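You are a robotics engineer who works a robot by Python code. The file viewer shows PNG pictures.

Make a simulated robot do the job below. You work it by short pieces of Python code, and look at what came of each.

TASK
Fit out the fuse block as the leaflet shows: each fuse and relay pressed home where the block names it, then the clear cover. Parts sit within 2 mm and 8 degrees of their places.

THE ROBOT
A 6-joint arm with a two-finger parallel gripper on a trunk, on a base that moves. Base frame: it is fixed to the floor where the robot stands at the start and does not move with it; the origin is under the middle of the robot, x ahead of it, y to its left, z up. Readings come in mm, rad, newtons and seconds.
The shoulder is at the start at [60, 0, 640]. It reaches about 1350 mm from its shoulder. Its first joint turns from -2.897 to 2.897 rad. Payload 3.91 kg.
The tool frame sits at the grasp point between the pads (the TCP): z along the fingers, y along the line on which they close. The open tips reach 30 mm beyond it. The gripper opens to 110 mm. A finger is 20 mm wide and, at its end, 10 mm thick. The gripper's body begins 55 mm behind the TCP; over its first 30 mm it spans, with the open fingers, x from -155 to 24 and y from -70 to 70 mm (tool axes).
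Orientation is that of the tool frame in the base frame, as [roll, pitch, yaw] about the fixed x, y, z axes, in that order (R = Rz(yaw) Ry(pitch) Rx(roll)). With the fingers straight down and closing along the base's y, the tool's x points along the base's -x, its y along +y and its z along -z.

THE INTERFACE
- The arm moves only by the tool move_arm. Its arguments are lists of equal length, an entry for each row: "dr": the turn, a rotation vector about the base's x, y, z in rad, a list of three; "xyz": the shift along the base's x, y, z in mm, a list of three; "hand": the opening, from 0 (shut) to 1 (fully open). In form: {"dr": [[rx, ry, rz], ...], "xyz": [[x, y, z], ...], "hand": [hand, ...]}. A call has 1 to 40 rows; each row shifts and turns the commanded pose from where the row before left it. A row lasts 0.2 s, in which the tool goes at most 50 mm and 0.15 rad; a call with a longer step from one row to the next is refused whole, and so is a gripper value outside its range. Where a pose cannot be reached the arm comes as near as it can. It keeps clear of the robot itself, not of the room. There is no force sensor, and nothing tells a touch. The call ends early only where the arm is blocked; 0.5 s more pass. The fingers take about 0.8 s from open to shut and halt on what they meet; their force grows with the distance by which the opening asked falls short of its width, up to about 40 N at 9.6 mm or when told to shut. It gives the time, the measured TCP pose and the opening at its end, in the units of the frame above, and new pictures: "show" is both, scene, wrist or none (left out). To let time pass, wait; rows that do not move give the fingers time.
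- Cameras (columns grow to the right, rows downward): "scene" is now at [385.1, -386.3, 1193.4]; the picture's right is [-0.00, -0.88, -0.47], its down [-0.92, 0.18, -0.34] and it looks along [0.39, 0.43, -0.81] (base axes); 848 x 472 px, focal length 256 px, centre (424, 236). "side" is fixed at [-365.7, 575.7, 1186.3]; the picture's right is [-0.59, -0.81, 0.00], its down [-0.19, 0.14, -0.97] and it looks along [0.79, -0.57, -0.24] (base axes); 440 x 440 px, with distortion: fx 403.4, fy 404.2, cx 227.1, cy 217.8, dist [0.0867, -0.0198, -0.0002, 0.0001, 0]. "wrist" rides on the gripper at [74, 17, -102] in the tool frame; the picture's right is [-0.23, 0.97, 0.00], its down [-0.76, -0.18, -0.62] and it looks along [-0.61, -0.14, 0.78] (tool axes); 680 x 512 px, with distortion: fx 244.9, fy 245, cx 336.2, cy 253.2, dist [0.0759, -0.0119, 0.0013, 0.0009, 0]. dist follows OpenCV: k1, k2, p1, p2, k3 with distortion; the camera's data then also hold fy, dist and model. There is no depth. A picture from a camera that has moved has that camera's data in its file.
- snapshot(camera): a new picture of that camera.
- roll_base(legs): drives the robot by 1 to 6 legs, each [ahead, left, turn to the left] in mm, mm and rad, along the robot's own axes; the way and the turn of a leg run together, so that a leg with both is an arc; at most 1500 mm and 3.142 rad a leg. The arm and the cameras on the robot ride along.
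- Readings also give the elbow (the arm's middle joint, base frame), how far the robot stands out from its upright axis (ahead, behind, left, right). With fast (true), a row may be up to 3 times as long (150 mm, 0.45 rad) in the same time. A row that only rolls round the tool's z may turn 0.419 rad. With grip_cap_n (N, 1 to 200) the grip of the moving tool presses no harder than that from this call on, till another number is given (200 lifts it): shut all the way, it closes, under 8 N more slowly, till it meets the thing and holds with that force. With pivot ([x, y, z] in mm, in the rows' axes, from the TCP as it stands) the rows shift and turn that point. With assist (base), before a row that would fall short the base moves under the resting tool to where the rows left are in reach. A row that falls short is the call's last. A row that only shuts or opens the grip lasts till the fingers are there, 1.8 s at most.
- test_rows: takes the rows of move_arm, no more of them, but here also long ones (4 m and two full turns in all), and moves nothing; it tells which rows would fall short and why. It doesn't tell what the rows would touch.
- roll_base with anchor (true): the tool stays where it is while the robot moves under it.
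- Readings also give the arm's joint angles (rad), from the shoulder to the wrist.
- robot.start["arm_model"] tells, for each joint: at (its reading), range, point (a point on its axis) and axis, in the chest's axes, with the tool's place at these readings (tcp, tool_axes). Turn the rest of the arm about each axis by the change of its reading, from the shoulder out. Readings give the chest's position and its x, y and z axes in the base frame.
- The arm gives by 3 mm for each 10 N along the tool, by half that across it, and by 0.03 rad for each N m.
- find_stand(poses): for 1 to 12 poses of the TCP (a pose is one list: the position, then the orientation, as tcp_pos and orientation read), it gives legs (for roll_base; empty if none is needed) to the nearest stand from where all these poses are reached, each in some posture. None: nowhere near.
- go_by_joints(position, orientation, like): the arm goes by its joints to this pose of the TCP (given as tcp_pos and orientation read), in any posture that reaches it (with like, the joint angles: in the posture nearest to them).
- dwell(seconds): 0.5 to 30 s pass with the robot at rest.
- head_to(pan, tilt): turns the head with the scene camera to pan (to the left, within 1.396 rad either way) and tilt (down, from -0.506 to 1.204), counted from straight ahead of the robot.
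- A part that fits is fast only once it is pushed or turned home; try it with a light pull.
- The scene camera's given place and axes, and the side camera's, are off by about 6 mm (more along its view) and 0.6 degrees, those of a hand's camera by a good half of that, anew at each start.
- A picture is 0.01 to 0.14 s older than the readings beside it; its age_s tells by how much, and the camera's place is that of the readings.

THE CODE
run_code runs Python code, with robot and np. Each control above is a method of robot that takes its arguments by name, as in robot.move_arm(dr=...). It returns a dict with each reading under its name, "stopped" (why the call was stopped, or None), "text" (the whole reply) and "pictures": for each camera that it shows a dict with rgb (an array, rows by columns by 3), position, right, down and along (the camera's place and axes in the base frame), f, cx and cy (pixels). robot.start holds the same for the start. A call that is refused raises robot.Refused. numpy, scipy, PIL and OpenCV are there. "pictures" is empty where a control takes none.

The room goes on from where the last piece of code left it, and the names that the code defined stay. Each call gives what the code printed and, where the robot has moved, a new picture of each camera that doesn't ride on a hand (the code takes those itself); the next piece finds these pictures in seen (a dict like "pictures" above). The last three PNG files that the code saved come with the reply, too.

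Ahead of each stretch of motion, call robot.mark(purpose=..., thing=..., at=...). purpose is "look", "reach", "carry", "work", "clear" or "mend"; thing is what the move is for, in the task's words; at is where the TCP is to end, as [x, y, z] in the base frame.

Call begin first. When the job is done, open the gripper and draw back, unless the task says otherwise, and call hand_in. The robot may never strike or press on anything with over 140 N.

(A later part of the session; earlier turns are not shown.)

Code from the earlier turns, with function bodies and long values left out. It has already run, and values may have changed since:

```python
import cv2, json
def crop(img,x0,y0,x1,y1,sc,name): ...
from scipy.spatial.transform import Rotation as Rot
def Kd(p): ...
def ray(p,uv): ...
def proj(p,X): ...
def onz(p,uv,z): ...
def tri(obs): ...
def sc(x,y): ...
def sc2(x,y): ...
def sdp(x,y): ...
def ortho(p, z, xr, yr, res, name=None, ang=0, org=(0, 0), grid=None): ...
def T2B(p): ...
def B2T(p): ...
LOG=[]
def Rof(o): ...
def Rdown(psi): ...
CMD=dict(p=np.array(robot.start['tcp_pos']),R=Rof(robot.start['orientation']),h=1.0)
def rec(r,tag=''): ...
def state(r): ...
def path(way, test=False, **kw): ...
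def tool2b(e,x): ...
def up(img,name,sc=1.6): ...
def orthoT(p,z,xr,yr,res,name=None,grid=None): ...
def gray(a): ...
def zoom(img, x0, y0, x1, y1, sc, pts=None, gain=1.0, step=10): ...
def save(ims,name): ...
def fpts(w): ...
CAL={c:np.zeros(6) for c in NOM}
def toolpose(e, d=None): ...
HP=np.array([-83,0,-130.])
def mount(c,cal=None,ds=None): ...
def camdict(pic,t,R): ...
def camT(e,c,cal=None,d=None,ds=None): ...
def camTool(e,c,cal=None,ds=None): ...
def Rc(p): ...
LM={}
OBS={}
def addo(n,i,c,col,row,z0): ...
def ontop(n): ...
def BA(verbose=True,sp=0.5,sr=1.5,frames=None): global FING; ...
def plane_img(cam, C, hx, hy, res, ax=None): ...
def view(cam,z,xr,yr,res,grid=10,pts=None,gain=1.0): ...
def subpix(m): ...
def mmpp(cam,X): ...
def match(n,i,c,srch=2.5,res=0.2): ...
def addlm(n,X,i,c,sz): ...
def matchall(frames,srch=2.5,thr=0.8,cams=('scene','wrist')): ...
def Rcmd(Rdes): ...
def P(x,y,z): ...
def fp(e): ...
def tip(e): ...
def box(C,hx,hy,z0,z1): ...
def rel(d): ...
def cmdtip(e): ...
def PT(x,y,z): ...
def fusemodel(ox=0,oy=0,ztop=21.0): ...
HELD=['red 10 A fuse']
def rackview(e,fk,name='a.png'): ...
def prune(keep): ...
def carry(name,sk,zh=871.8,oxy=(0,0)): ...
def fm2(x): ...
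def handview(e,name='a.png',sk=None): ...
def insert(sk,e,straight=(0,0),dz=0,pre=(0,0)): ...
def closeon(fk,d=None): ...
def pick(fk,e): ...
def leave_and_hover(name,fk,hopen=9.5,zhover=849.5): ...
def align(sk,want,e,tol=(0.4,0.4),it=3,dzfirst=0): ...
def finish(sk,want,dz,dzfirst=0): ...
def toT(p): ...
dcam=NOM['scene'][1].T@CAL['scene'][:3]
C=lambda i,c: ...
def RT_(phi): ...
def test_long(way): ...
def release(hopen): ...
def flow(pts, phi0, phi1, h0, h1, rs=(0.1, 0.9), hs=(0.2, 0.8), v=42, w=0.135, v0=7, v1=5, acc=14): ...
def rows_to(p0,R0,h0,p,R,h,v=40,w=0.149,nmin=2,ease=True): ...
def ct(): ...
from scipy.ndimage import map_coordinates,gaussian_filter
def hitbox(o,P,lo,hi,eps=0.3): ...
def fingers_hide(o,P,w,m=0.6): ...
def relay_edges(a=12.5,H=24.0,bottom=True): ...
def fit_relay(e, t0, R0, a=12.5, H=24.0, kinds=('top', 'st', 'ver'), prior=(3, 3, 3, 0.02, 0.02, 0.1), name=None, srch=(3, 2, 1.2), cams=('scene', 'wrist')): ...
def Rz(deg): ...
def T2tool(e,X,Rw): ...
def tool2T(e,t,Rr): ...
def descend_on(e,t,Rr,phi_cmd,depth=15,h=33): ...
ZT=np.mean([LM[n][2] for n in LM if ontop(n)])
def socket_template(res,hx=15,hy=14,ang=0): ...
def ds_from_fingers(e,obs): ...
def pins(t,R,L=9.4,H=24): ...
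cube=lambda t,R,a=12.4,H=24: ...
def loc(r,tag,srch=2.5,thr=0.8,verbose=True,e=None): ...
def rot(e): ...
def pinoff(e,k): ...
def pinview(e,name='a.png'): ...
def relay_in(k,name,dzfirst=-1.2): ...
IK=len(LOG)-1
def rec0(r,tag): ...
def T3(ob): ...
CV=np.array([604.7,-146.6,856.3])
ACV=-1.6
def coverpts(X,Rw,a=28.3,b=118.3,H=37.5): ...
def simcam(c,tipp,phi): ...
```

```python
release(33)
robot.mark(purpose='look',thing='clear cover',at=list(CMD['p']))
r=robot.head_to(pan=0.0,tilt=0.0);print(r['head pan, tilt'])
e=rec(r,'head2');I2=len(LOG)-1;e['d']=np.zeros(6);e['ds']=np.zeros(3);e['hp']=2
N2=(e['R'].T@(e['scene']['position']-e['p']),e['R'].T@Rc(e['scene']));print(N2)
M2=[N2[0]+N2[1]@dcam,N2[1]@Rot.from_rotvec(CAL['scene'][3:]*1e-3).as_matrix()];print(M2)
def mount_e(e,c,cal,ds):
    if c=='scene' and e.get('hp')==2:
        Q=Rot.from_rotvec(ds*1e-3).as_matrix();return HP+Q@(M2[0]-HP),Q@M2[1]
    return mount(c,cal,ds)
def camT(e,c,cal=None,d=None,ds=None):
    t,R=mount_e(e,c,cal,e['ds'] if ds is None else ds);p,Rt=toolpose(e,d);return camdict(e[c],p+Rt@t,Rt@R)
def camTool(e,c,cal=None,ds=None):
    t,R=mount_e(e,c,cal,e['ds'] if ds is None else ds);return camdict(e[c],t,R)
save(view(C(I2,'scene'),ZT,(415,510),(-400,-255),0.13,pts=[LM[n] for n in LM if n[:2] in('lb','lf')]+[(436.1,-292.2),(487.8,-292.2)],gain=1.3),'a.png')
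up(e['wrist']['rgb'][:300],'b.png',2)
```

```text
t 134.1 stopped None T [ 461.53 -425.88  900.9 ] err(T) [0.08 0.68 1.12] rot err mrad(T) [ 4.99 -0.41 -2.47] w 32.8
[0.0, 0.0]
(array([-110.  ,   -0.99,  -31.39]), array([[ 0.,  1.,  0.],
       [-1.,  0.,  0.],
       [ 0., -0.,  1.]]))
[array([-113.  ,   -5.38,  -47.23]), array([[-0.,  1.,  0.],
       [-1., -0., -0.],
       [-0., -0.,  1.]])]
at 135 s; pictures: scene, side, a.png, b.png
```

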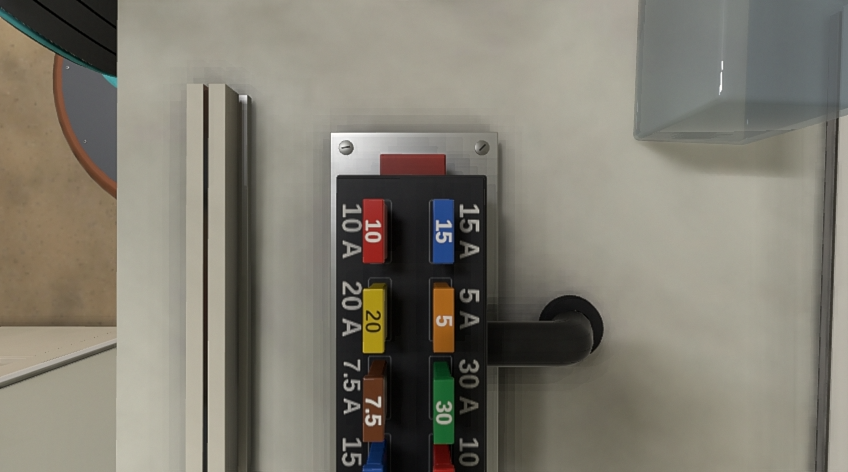

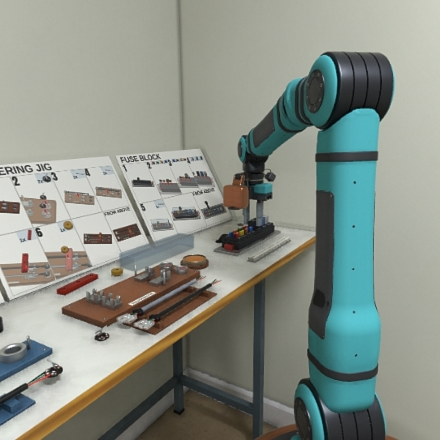

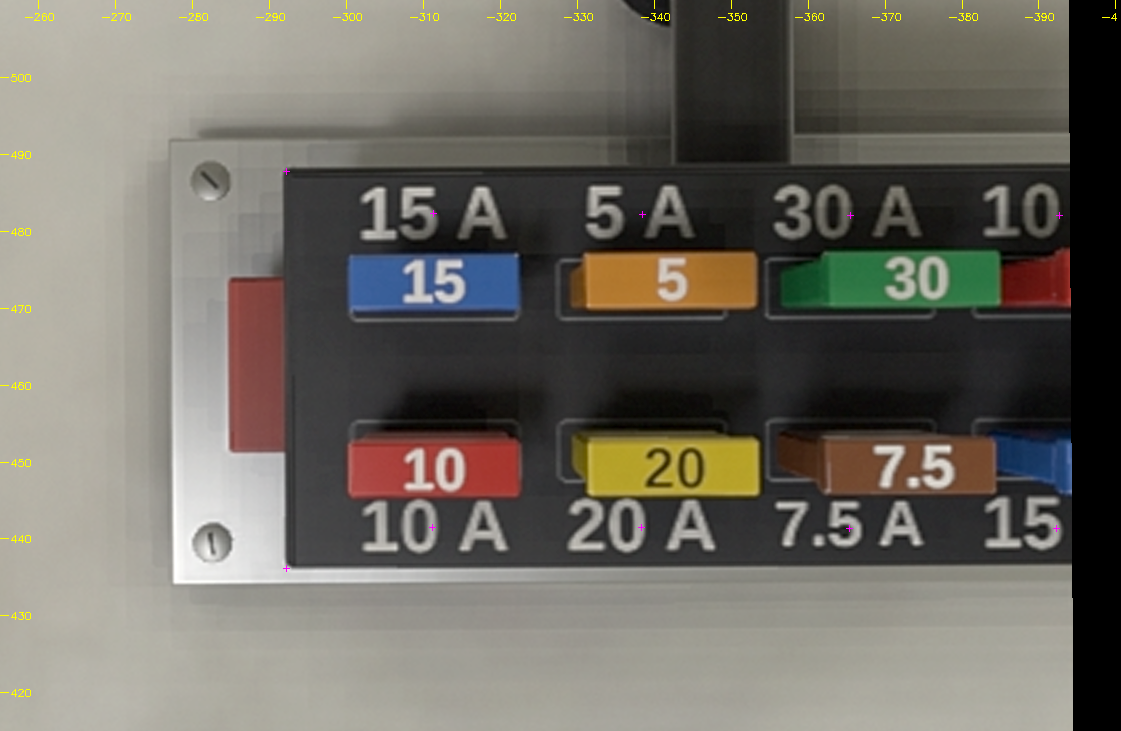

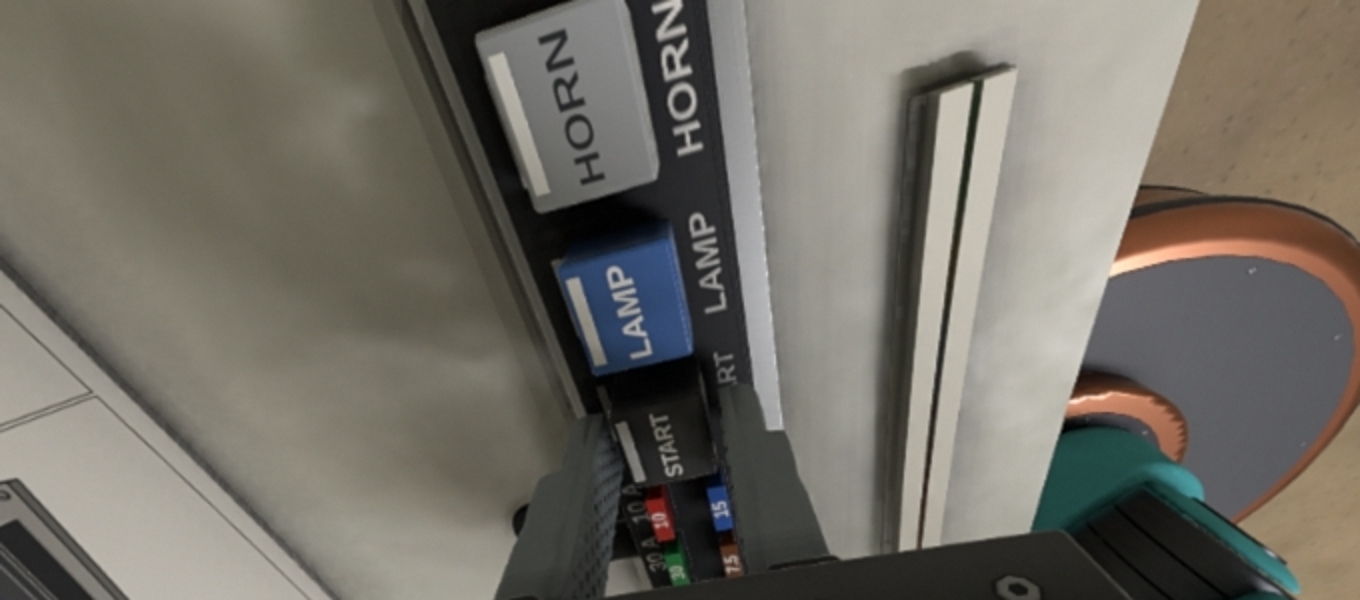

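```python
e=loc(None,'head2',e=LOG[I2],srch=3)
print([ (k[0],k[2]) for k in OBS if k[1]==I2])
print('cover right end',onz(C(I2,'scene'),(633.5,140),819))
c=ct()
robot.mark(purpose='reach',thing='clear cover',at=list(T2B((CV[0],CV[1],866))))
tg=CV[:2]+[0.5,-0.3]
way=flow([c,c+[0,0,20],c+[10,20,36],(560,-240,905),(*(tg+[-5,-12]),892),(*tg,874)],270.23,268.4,33,76,rs=(0.1,0.88),hs=(0.15,0.7))
print(len(way));r=path(way+[dict(n=1)])
def rec2(r,tag):
    e=rec(r,tag);e['d']=np.zeros(6);e['ds']=LOG[-2]['ds'].copy();e['hp']=2;return e
e=rec2(r,'over cover');IC=len(LOG)-1
pp=coverpts(CV,Rz(ACV))
save(zoom(e['scene']['rgb'],300,180,540,472,3.2,proj(C(IC,'scene'),pp),1.0,20),'a.png');up(e['wrist']['rgb'][:300],'b.png',2)
```

```text
#86 head2 n [9, 3] rms 0.21 d [ 0.5   0.03 -0.35  1.07 -1.74  0.07 -3.45 -0.68  0.26] 
   tip [ 462.08 -425.92  870.55] rot [ 2.07 -0.15  2.63] cmdtip [ 461.44 -426.56  869.78]
[('lb0', 'scene'), ('lf0', 'scene'), ('lb1', 'scene'), ('lf1', 'scene'), ('lb2', 'scene'), ('lf2', 'scene'), ('xscrew0', 'scene'), ('p_sb1', 'scene'), ('lr1', 'wrist'), ('p_sb2', 'wrist'), ('p_sb3', 'wrist')]
cover right end [ 571.71 -263.92  819.  ]
12
t 139.0 stopped None T [ 604.68 -145.97  903.9 ] err(T) [-0.52  0.93 -0.1 ] rot err mrad(T) [ 2.07  0.64 -2.53] w 75.9
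at 139 s; pictures: scene, side, a.png, b.png
```

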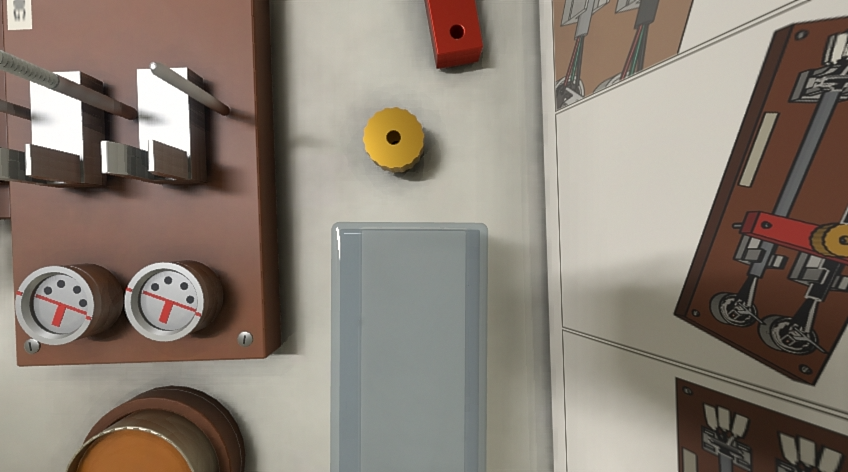

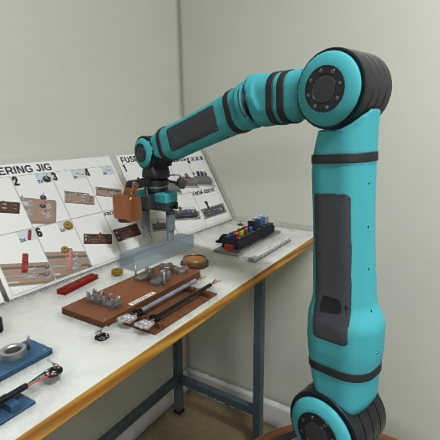

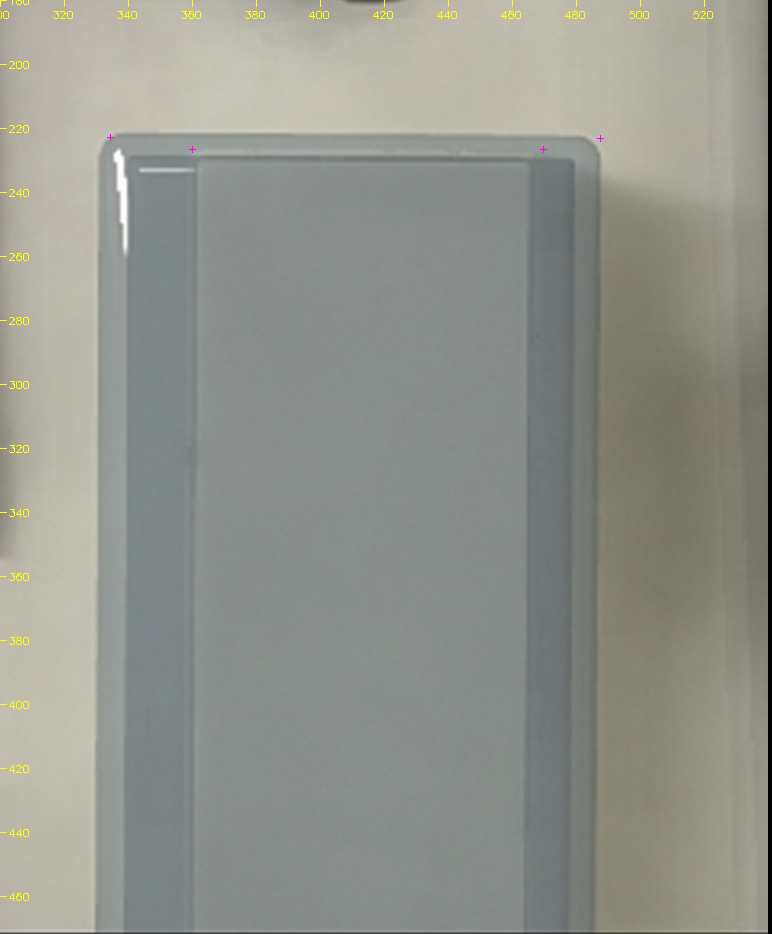

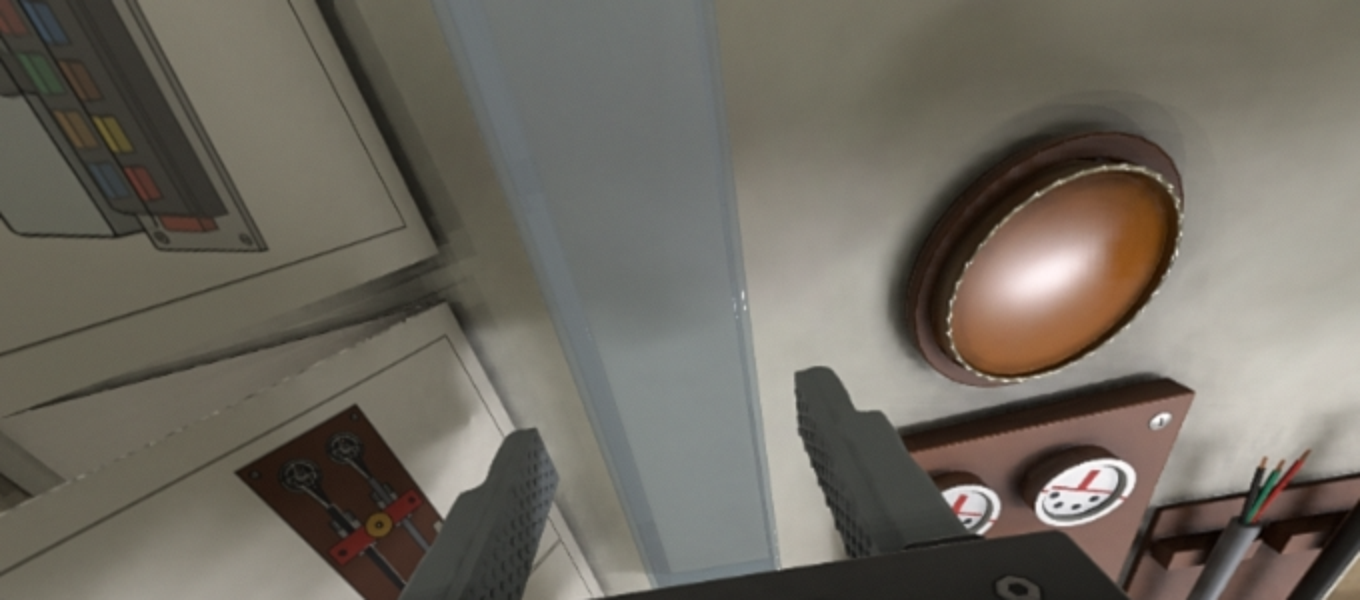

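```python
print('inner ft',T3([(60,'scene',(510,148.3)),(57,'scene',(632,236.5))]),'inner bt',T3([(60,'scene',(584.5,146)),(57,'scene',(676.5,225.5))]))
def toolview(e,c,z,xr,yr,res):
    # rows: tool x growing downward; columns: tool y from + to -
    cam=camTool(e,c);xs=np.arange(xr[0],xr[1],res);ys=np.arange(yr[1],yr[0],-res);Y,X=np.meshgrid(ys,xs)
    uv=proj(cam,np.c_[X.ravel(),Y.ravel(),np.full(X.size,z)]).astype(np.float32)
    return cv2.remap(cam['rgb'],uv[:,0].reshape(X.shape),uv[:,1].reshape(X.shape),cv2.INTER_CUBIC),xs,ys
def edge_at(prof,ax,c0,hw):
    g=np.linalg.norm(np.gradient(gaussian_filter(prof,(1.2,0)),axis=0),axis=1);m=np.where(abs(ax-c0)<hw)[0];j=m[g[m].argmax()]
    return ax[j]+(ax[1]-ax[0])*0.5*(g[j-1]-g[j+1])/(g[j-1]-2*g[j]+g[j+1]-1e-9),g[j]
def long_edges(e,c,z,bands,y0=0,hw=2.0,half=29):
    out=[]
    for a,b in bands:
        im,xs,ys=toolview(e,c,z,(a,b),(-40,40),0.1);pr=im.astype(float).mean(0)
        (p,g1),(m,g2)=edge_at(pr,ys,y0+half,hw),edge_at(pr,ys,y0-half,hw);out.append([(a+b)/2,p,m,(p+m)/2,p-m,g1,g2])
    return np.array(out)
e=LOG[IC];zc=47.6
print(long_edges(e,'scene',zc,[(-112,-92),(-92,-72),(-72,-52),(-52,-32)],y0=0.8));print(long_edges(e,'wrist',zc,[(-60,-30),(-30,0),(0,30),(30,55),(55,80)],y0=0.5))
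im,xs,ys=toolview(e,'scene',zc,(-125,-105),(-15,15),0.1);print('left end',edge_at(im.astype(float).mean(1),xs,-119,1.5))
```

```text
inner ft (array([ 574.6 , -260.88,  855.44]), [0.75, 0.75]) inner bt (array([ 626.26, -263.18,  854.06]), [0.42, 0.42])
[[-102.     29.7   -28.42    0.64   58.12   16.11    8.48]
 [ -82.     29.67  -28.27    0.7    57.94   15.53    5.42]
 [ -62.     29.69  -28.22    0.74   57.9    12.74    8.2 ]
 [ -42.     29.85  -28.21    0.82   58.05   13.53    7.43]]
[[-45.    29.95 -28.32   0.81  58.27   6.26   2.02]
 [-15.    30.01 -28.19   0.91  58.21   6.71   2.67]
 [ 15.    30.14 -28.06   1.04  58.2    6.41   2.72]
 [ 42.5   30.2  -27.05   1.57  57.25   4.39   1.41]
 [ 67.5   29.54 -27.     1.27  56.54   1.04   1.62]]
left end (np.float64(-118.31006004271165), np.float64(16.73211270682501))
at 139 s; pictures: none, as the robot has not moved
```

```python
dT=np.array([-1.0,-0.4,-38.0])
r=path([dict(p=rel(dT*[.7,.7,.22]),R=RT_(268.25),h=74),dict(p=rel(dT*[1,1,.6]),h=70),dict(p=rel(dT*[1,1,.9]),h=67),dict(p=rel(dT)),dict(n=1)])
e=rec2(r,'down cover')
E1=long_edges(e,'scene',10,[(-112,-92),(-92,-72)],y0=0,hw=2.5);E2=long_edges(e,'wrist',10,[(12,30),(30,55),(55,75)],y0=0,hw=2.5);print(E1,E2)
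im,xs,ys=toolview(e,'scene',10,(-125,-105),(-15,15),0.1);print('left end',edge_at(im.astype(float).mean(1),xs,-119,2.5))
if abs(E1[0,3])<2.2:
    r=path([dict(h=0)]);e=rec2(r,'closed cover')
    print(long_edges(e,'scene',10,[(-112,-92),(-92,-72)],y0=0,hw=2.5),long_edges(e,'wrist',10,[(12,30),(30,55),(55,75)],y0=0,hw=2.5))
    im,xs,ys=toolview(e,'scene',10,(-125,-105),(-15,15),0.1);print('left end',edge_at(im.astype(float).mean(1),xs,-119,2.5))
up(e['wrist']['rgb'][:300],'b.png',2)
```

```text
t 140.2 stopped None T [ 603.32 -145.87  865.9 ] err(T) [-0.88  1.43 -0.1 ] rot err mrad(T) [2.14 2.65 0.08] w 66.8
[[-102.     28.09  -30.68   -1.29   58.77   15.8     5.24]
 [ -82.     28.13  -30.58   -1.22   58.72   19.49    4.13]] [[ 21.    32.04 -29.93   1.06  61.97   4.46   3.09]
 [ 42.5   28.41 -29.34  -0.47  57.75   4.2    1.93]
 [ 65.    27.76 -29.24  -0.74  57.     1.04   2.14]]
left end (np.float64(-118.47507819287169), np.float64(21.770102158215504))
t 141.3 stopped None T [ 603.08 -146.74  864.7 ] err(T) [-1.12  0.56 -1.3 ] rot err mrad(T) [-0.8   4.74 -2.93] w 57.4
[[-102.     28.97  -29.98   -0.5    58.95   15.53    5.36]
 [ -82.     29.03  -29.91   -0.44   58.94   18.62    4.29]] [[ 21.    27.81 -29.26  -0.73  57.07   4.35   2.43]
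 [ 42.5   29.16 -28.67   0.25  57.83   3.72   1.87]
 [ 65.    29.22 -28.59   0.32  57.8    0.92   1.95]]
left end (np.float64(-118.48882865748358), np.float64(21.825843502620902))
at 141 s; pictures: scene, side, b.png
```

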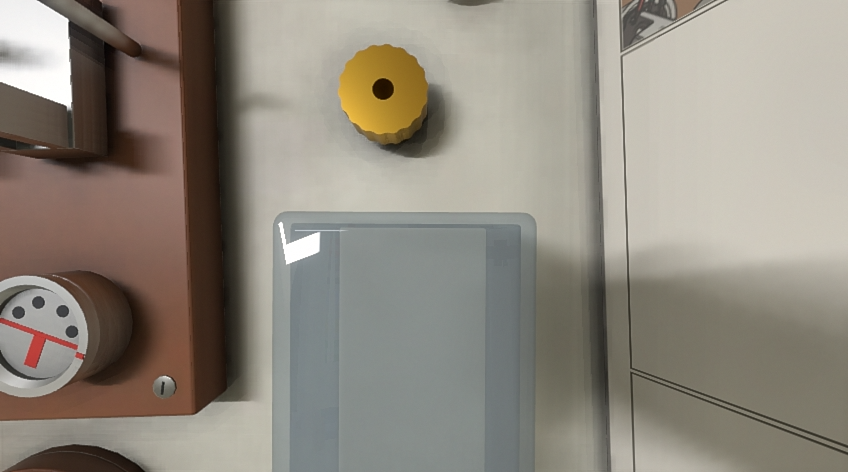

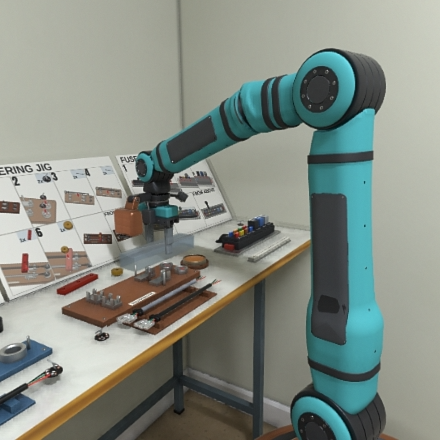

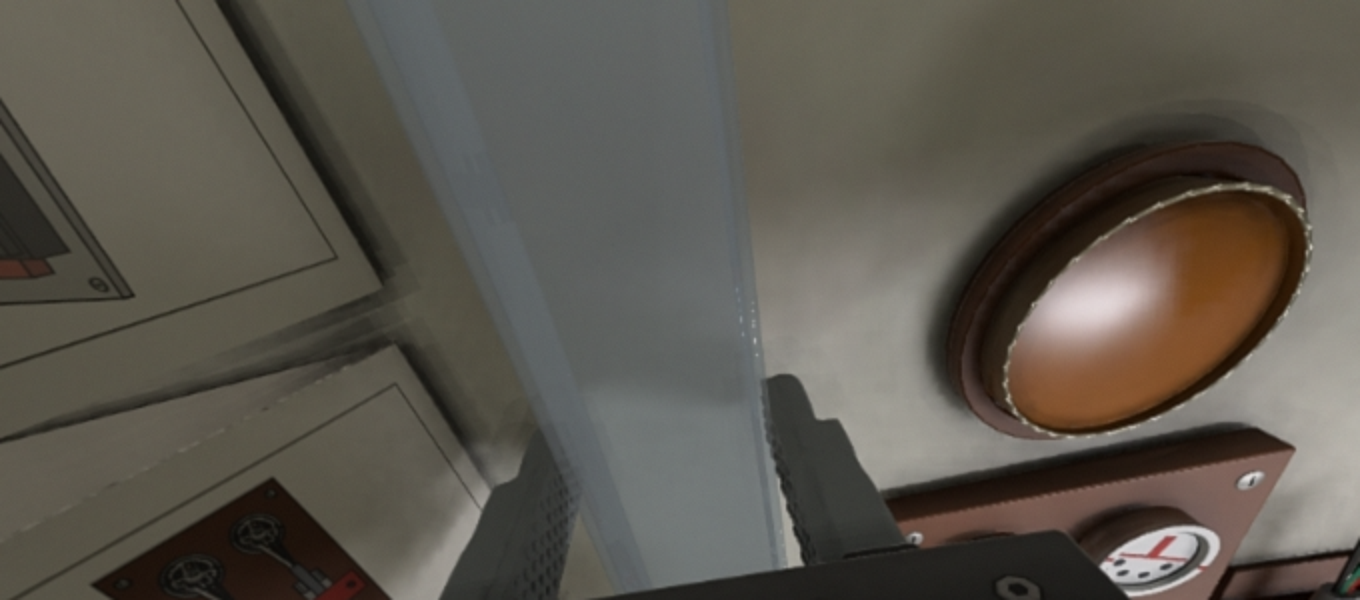

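```python
HELD[0]='clear cover';c=ct();BC=np.array([462.35,-408.1,ZT]);PHI=270.5
robot.mark(purpose='carry',thing='clear cover',at=list(T2B((BC[0],BC[1],899))))
tg=BC[:2]+[0.3,0.3]
way=flow([c,c+[0,0,22],c+[-10,-14,62],(540,-270,922),(*(tg+[6,12]),922),(*tg,910),(*tg,881)],268.25,PHI,0,0,rs=(0.15,0.8),v=38)
print(len(way));print(np.array([B2T(w['p'])-[0,0,30] for w in way]).round(0).tolist())
```

```text
13
[[604.0, -147.0, 849.0], [602.0, -150.0, 875.0], [590.0, -168.0, 902.0], [575.0, -199.0, 913.0], [559.0, -232.0, 919.0], [543.0, -264.0, 922.0], [526.0, -296.0, 922.0], [507.0, -328.0, 922.0], [489.0, -359.0, 922.0], [472.0, -390.0, 922.0], [463.0, -408.0, 908.0], [463.0, -408.0, 890.0], [463.0, -408.0, 881.0]]
at 141 s; pictures: none, as the robot has not moved
```

```python
way=way[:-3]+[dict(p=T2B((*(tg+[1,2]),915+30)),R=RT_(PHI)),dict(p=T2B((*tg,903+30))),dict(p=T2B((*tg,889+30))),dict(p=T2B((*tg,881.5+30)))]
r=path(way+[dict(n=1)])
e=rec2(r,'cover over block');e=loc(None,'cover over block',e=e,srch=3,thr=.75);IO=len(LOG)-1
save(zoom(e['scene']['rgb'],255,185,565,472,3.6,None,1.3,20),'a.png');up(e['wrist']['rgb'][:300],'b.png',2)
```

```text
t 145.5 stopped None T [ 463.19 -407.19  913.  ] err(T) [0.54 0.61 1.5 ] rot err mrad(T) [ 5.99 -1.39 -2.18] w 57.4
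#90 cover over block n [10, 9] rms 0.22 d [-0.12 -0.39 -0.48  1.18 -2.09 -0.37 -4.2   0.02  0.5 ] 
   tip [ 463.12 -407.49  882.52] rot [ 3.17 -1.5   7.19] cmdtip [ 462.65 -407.8   881.5 ]
at 146 s; pictures: scene, side, a.png, b.png
```

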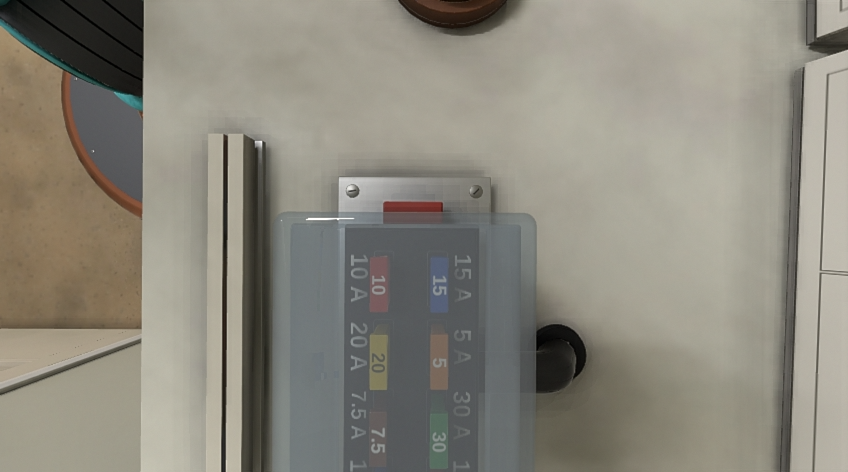

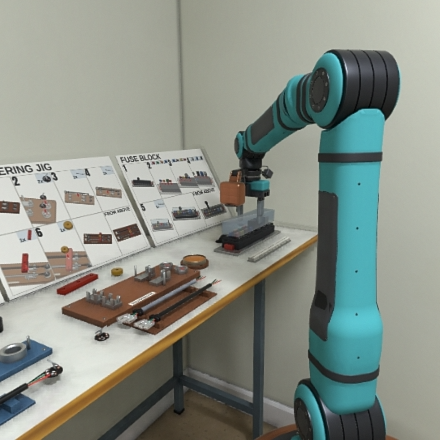

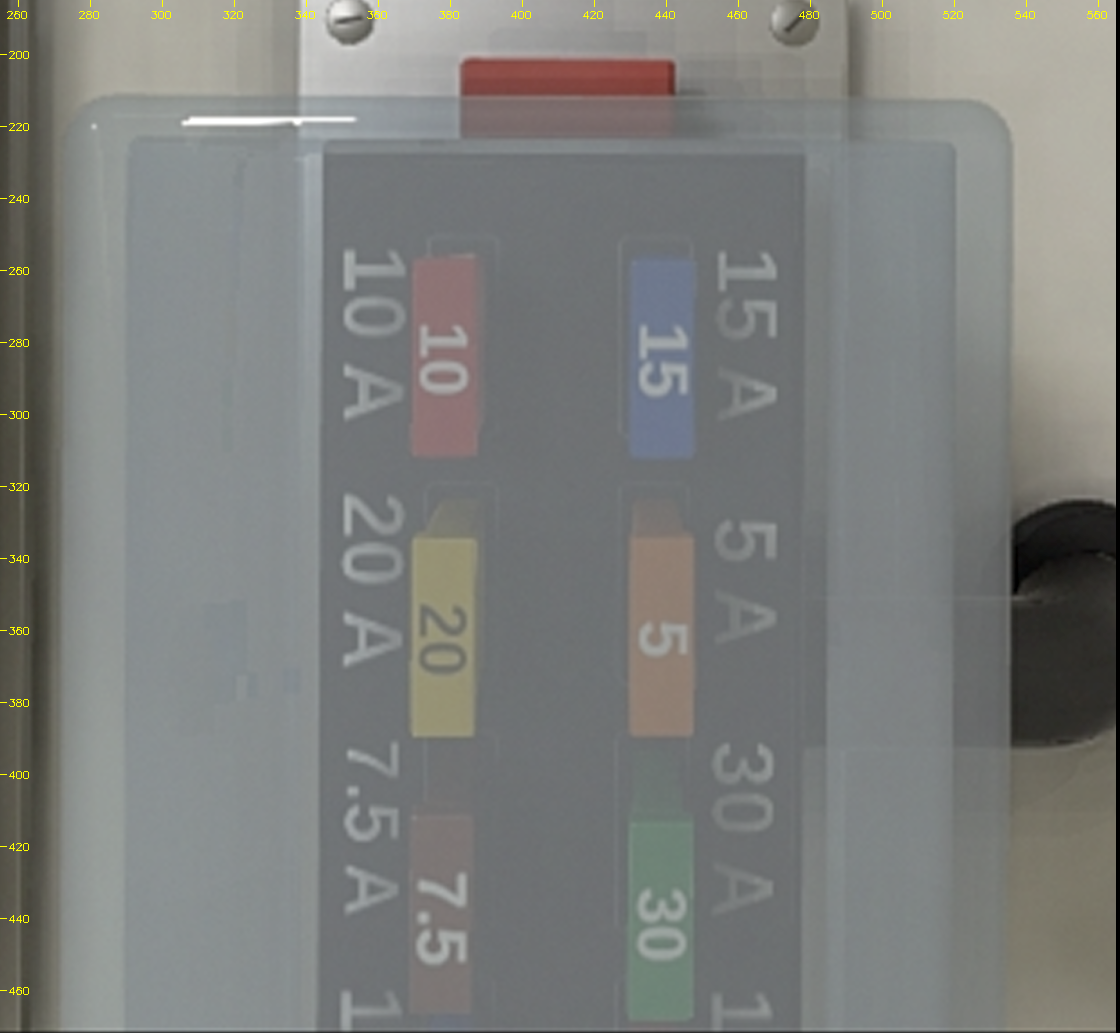

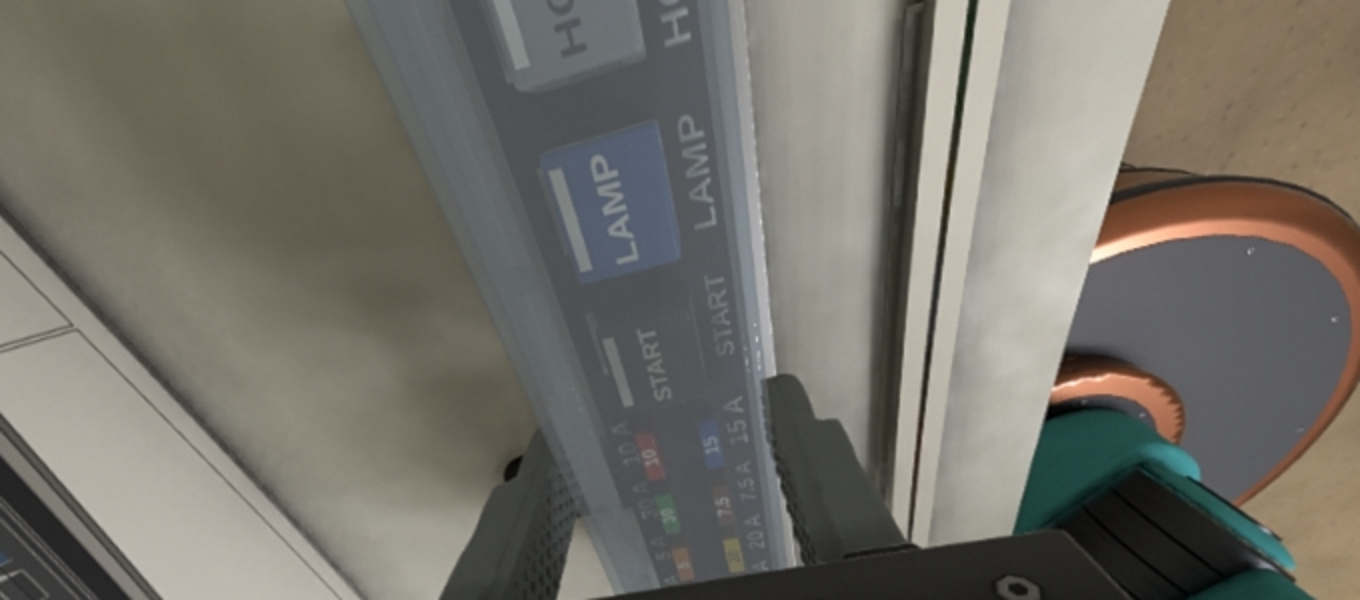

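```python
def endedge(e,z,x0,hw=1.5,yr=(-22,22)):
    im,xs,ys=toolview(e,'scene',z,(-125,-105),yr,0.05);return np.array(edge_at(im.astype(float).mean(1),xs,x0,hw))
e0=LOG[89];e=LOG[IO];e0['ds']=e['ds'].copy()
for nm,x in(('grasp',e0),('now',e)):
    print(nm,'outer',long_edges(x,'scene',9.2,[(-112,-92),(-92,-72)],hw=1.5)[:,:5].ravel(),endedge(x,9.2,-118.4))
    print(nm,'ceiling',long_edges(x,'scene',11.7,[(-112,-92),(-92,-72)],hw=1.2,half=26.5)[:,:5].ravel(),endedge(x,11.7,-116,1))
print('rim',long_edges(e0,'scene',47.3,[(-112,-92),(-92,-72),(-72,-52),(-52,-32)],hw=1.5,half=26.6),endedge(e0,47.3,-116,.8))
print('rim wrist',long_edges(e0,'wrist',47.3,[(-40,-10),(12,30),(30,55),(55,75)],hw=1.5,half=26.6))
print('outer wrist',long_edges(e,'wrist',10,[(14,30),(30,45),(45,60),(60,75)],hw=1.5,half=29))
zb=30+tip(e)[2]-ZT
print('block',long_edges(e,'scene',zb,[(-112,-92),(-92,-72),(-48,-30)],hw=1.5,half=26),endedge(e,zb,-116,1.2))
p,R=toolpose(e)
for y in(-292.2,-408.1,-524): print(y,R.T@(np.array([462.35-(y+408.1)*.004,y,ZT])-p))
a=[toolview(x,'wrist',z,(-50,90),(-40,40),0.15)[0] for x,z in((e0,47.3),(e,zb))];save([np.clip((i.astype(float)-50)*2.2,0,255).astype(np.uint8) for i in a],'a.png')
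```

```text
grasp outer [-102.     28.6   -29.51   -0.46   58.12  -82.     28.67  -29.45   -0.39   58.12] [-118.32   14.43]
grasp ceiling [-102.     26.04  -27.04   -0.5    53.08  -82.     26.03  -26.94   -0.45   52.97] [-115.81    8.36]
now outer [-102.     29.19  -29.61   -0.21   58.8   -82.     28.6   -29.53   -0.47   58.13] [-116.96    9.23]
now ceiling [-102.     26.02  -27.07   -0.53   53.1   -82.     26.03  -26.92   -0.45   52.95] [-116.68    6.78]
rim [[-102.     26.48  -27.44   -0.48   53.92    6.44    6.44]
 [ -82.     26.68  -27.25   -0.29   53.93    6.06    4.54]
 [ -62.     26.67  -27.25   -0.29   53.91    7.09    6.08]
 [ -42.     26.64  -27.27   -0.32   53.91    7.47    5.36]] [-116.      4.94]
rim wrist [[-25.    26.22 -27.27  -0.52  53.5    2.01   1.45]
 [ 21.    26.96 -27.33  -0.18  54.29   2.38   0.91]
 [ 42.5   26.39 -27.3   -0.45  53.69   0.67   0.96]
 [ 65.    23.79 -27.55  -1.88  51.34   0.34   0.53]]
outer wrist [[ 22.    28.25 -29.22  -0.48  57.47   5.07   1.77]
 [ 37.5   29.18 -28.6    0.29  57.78   9.06   1.49]
 [ 52.5   29.22 -28.56   0.33  57.78   9.2    1.87]
 [ 67.5   29.25 -28.55   0.35  57.79   8.08   1.96]]
block [[-102.     26.38  -26.08    0.15   52.46   13.14    4.91]
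 [ -82.     26.59  -26.03    0.28   52.62    9.83    2.57]
 [ -39.     26.59  -25.94    0.32   52.53    9.09    5.3 ]] [-116.16    3.51]
-292.2 [-115.22    0.44   53.32]
-408.1 [ 0.68  0.81 52.95]
-524 [116.58   1.17  52.58]
at 146 s; pictures: a.png
```

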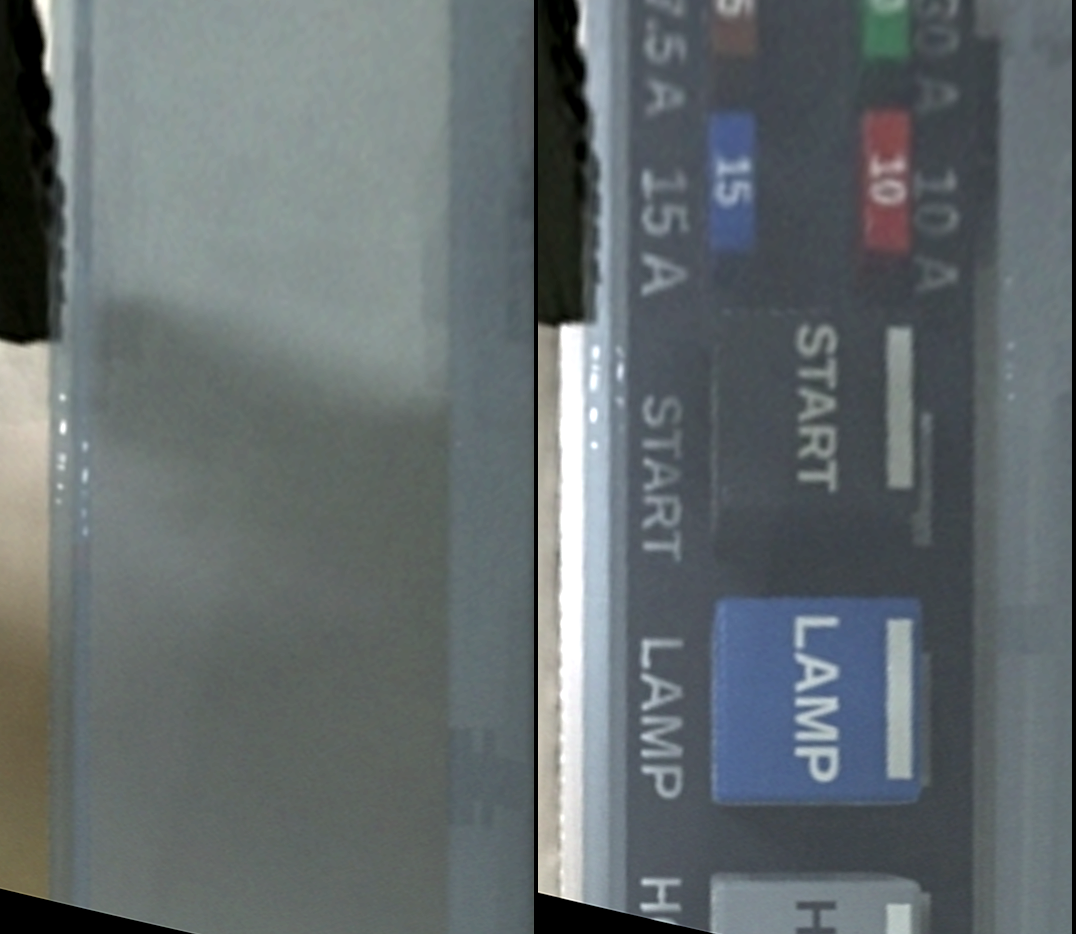

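```python
def cover_state(e):
    p,R=toolpose(e);L=R.T@(np.array([461.89,-292.2,ZT])-p);Rr_=R.T@(np.array([462.81,-524,ZT])-p)
    print(' block in tool: left',L,'right',Rr_,' rim above top: %.2f %.2f'%(L[2]-47.3,Rr_[2]-47.3),'act-cmd',tip(e)-cmdtip(e))
def look2(r,tag):
    e=rec2(r,tag);return loc(None,tag,e=e,srch=2.5,thr=.75)
r=path([dict(p=rel((-0.5,-0.2,-3.6)),n=2),dict(n=1)]);e=look2(r,'cover near');cover_state(e)
zb=30+tip(e)[2]-ZT
print('block',long_edges(e,'scene',zb,[(-112,-92),(-92,-72),(-48,-30)],hw=1.5,half=26)[:,:5])
save(zoom(e['scene']['rgb'],325,205,505,275,7,None,1.0,10),'a.png')
```

```text
t 146.3 stopped None T [ 462.84 -407.27  908.7 ] err(T) [0.69 0.73 0.8 ] rot err mrad(T) [ 5.99 -1.39 -2.18] w 57.4
#91 cover near n [10, 9] rms 0.22 d [-0.42 -0.1   0.37  1.31 -2.12 -0.22 -3.83 -0.38  0.74] 
   tip [ 462.47 -407.27  879.07] rot [ 3.3  -1.53  7.34] cmdtip [ 462.15 -408.    877.9 ]
 block in tool: left [-115.01   -0.23   49.88] right [116.79   0.55  49.12]  rim above top: 2.58 1.82 act-cmd [0.32 0.73 1.17]
block [[-102.     25.72  -26.61   -0.45   52.33]
 [ -82.     25.85  -26.56   -0.36   52.4 ]
 [ -39.     25.95  -26.48   -0.26   52.43]]
at 146 s; pictures: scene, side, a.png
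```

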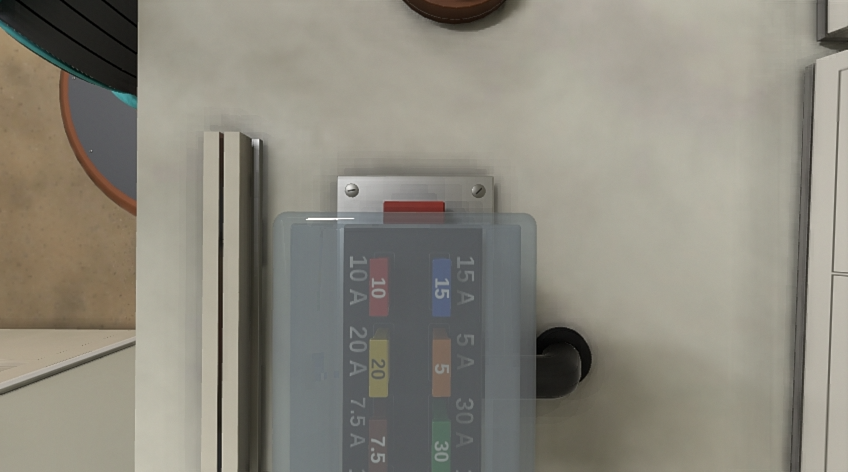

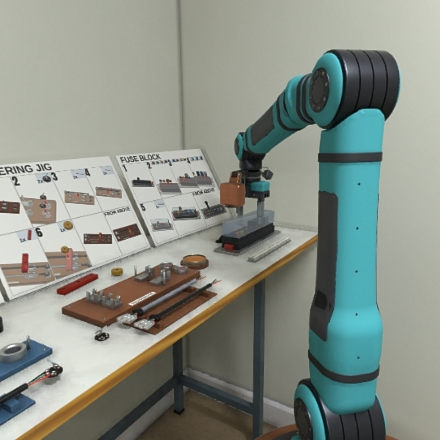

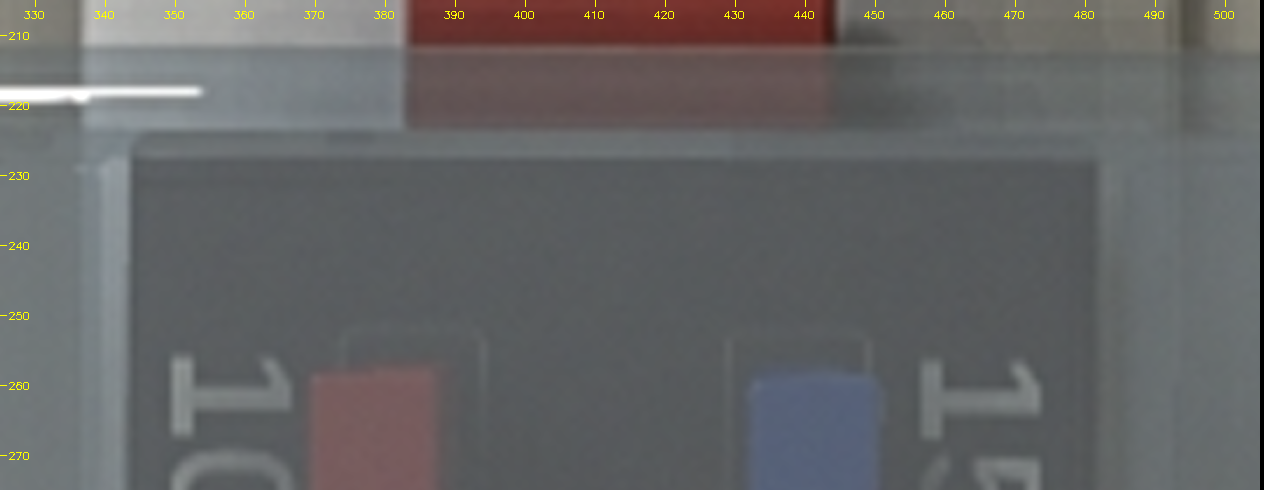

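```python
robot.mark(purpose='work',thing='clear cover',at=list(T2B((BC[0],BC[1],898.6))))
r=path([dict(p=rel((0,-0.4,-0.8))),dict(p=rel((0,-0.4,-8)),n=4),dict(n=1)]);e=look2(r,'cover in');cover_state(e)
print('outer',long_edges(e,'scene',9.2,[(-112,-92),(-92,-72)],hw=1.5)[:,:5].ravel())
```

```text
t 147.6 stopped None T [ 462.66 -408.81  900.3 ] err(T) [ 0.51 -0.41  0.4 ] rot err mrad(T) [ 5.99 -1.39 -2.18] w 57.4
#92 cover in n [8, 7] rms 0.22 d [-0.21  0.5   0.44  1.87 -0.83 -0.33 -4.36 -0.46  0.81] 
   tip [ 462.46 -408.19  870.74] rot [ 3.87 -0.24  7.22] cmdtip [ 462.15 -408.4   869.9 ]
 block in tool: left [-115.95   -0.27   41.62] right [115.85   0.48  40.72]  rim above top: -5.68 -6.58 act-cmd [0.31 0.21 0.84]
outer [-102.     28.64  -29.59   -0.48   58.23  -82.     28.7   -29.51   -0.4    58.21]
at 148 s; pictures: scene, side
```

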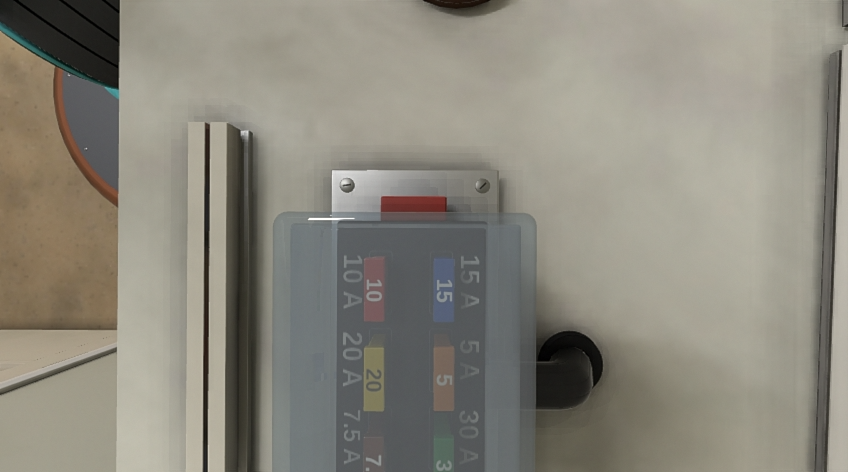

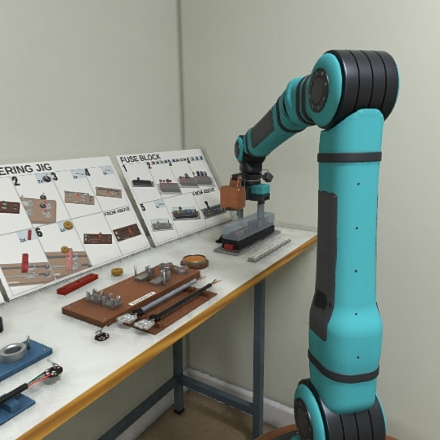

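```python
r=path([dict(p=rel((0,0,-8)),n=4),dict(n=1)]);e=look2(r,'cover press');cover_state(e)
print('outer',long_edges(e,'scene',9.2,[(-112,-92),(-92,-72)],hw=1.5)[:,:5].ravel())
```

```text
t 148.7 stopped None T [ 463.9  -407.04  898.2 ] err(T) [1.75 1.36 6.3 ] rot err mrad(T) [-0.04  2.56 -3.19] w 57.4
#93 cover press n [7, 6] rms 0.20 d [-1.66 -0.66 -0.67  3.44 -1.24  0.27 -4.33 -0.44  0.92] 
   tip [ 462.14 -407.72  867.53] rot [-0.58  3.33  6.82] cmdtip [ 462.15 -408.4   861.9 ]
 block in tool: left [-115.53   -0.57   37.89] right [116.28   0.09  38.02]  rim above top: -9.41 -9.28 act-cmd [-0.01  0.68  5.63]
outer [-102.     28.57  -29.5    -0.47   58.06  -82.     28.67  -29.49   -0.41   58.16]
at 149 s; pictures: scene, side
```

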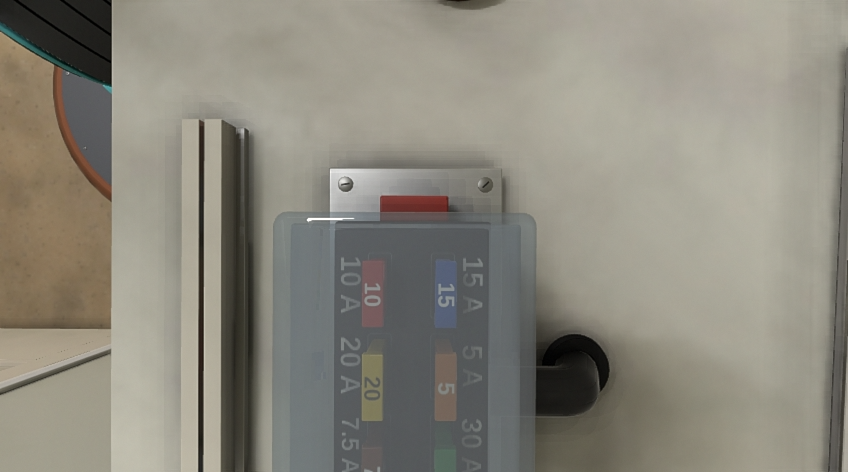

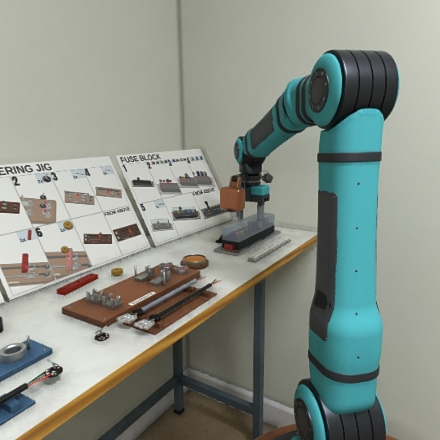

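```python
r=path([dict(p=rel((0,0,-6.5)),n=3),dict(n=1)]);e=look2(r,'cover press2');cover_state(e)
print('outer',long_edges(e,'scene',9.2,[(-112,-92),(-92,-72)],hw=1.5)[:,:5].ravel())
```

```text
t 149.6 stopped None T [ 463.9  -407.04  898.2 ] err(T) [ 1.75  1.36 12.8 ] rot err mrad(T) [-0.04  2.56 -3.19] w 57.4
#94 cover press2 n [7, 6] rms 0.20 d [-1.65 -0.65 -0.69  3.4  -1.21  0.36 -4.31 -0.38  1.03] 
   tip [ 462.14 -407.72  867.51] rot [-0.62  3.36  6.91] cmdtip [ 462.15 -408.4   855.4 ]
 block in tool: left [-115.52   -0.57   37.87] right [116.28   0.11  38.01]  rim above top: -9.43 -9.29 act-cmd [-0.01  0.68 12.11]
outer [-102.     28.57  -29.5    -0.46   58.06  -82.     28.67  -29.48   -0.41   58.16]
at 150 s; pictures: scene, side
```

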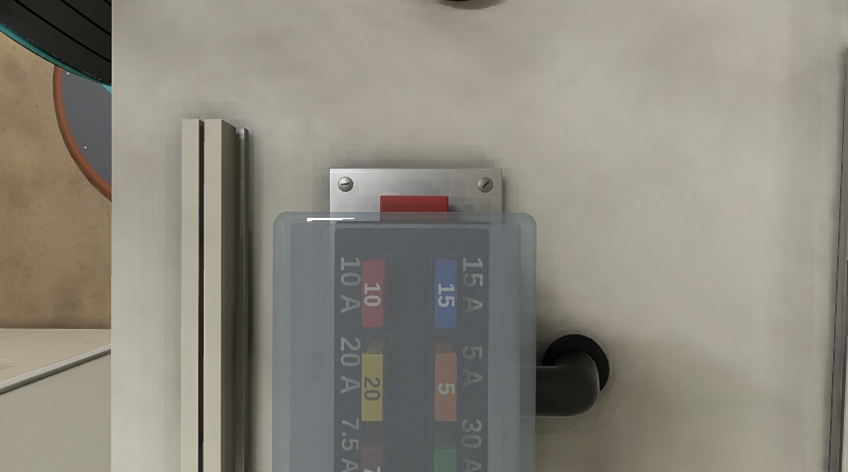

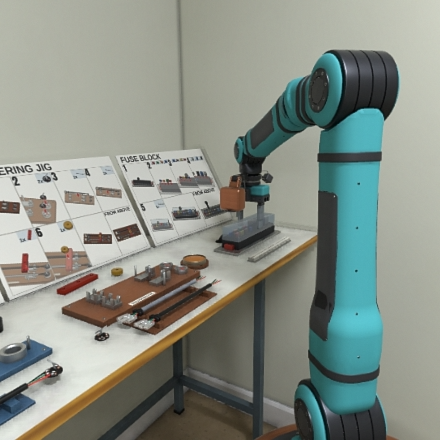

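```python
r=path([dict(p=rel((0,0,13.1)),n=3),dict(n=1)]);e=look2(r,'cover pull');cover_state(e)
```

```text
t 150.5 stopped None T [ 463.9  -407.04  898.2 ] err(T) [ 1.75  1.36 -0.3 ] rot err mrad(T) [-0.04  2.56 -3.19] w 57.4
#95 cover pull n [7, 6] rms 0.20 d [-1.64 -0.67 -0.68  3.55 -1.13  0.33 -4.36 -0.43  1.13] 
   tip [ 462.16 -407.72  867.52] rot [-0.47  3.43  6.87] cmdtip [ 462.15 -408.4   868.5 ]
 block in tool: left [-115.53   -0.55   37.9 ] right [116.27   0.12  38.01]  rim above top: -9.40 -9.29 act-cmd [ 0.01  0.68 -0.98]
at 151 s; pictures: scene, side
```

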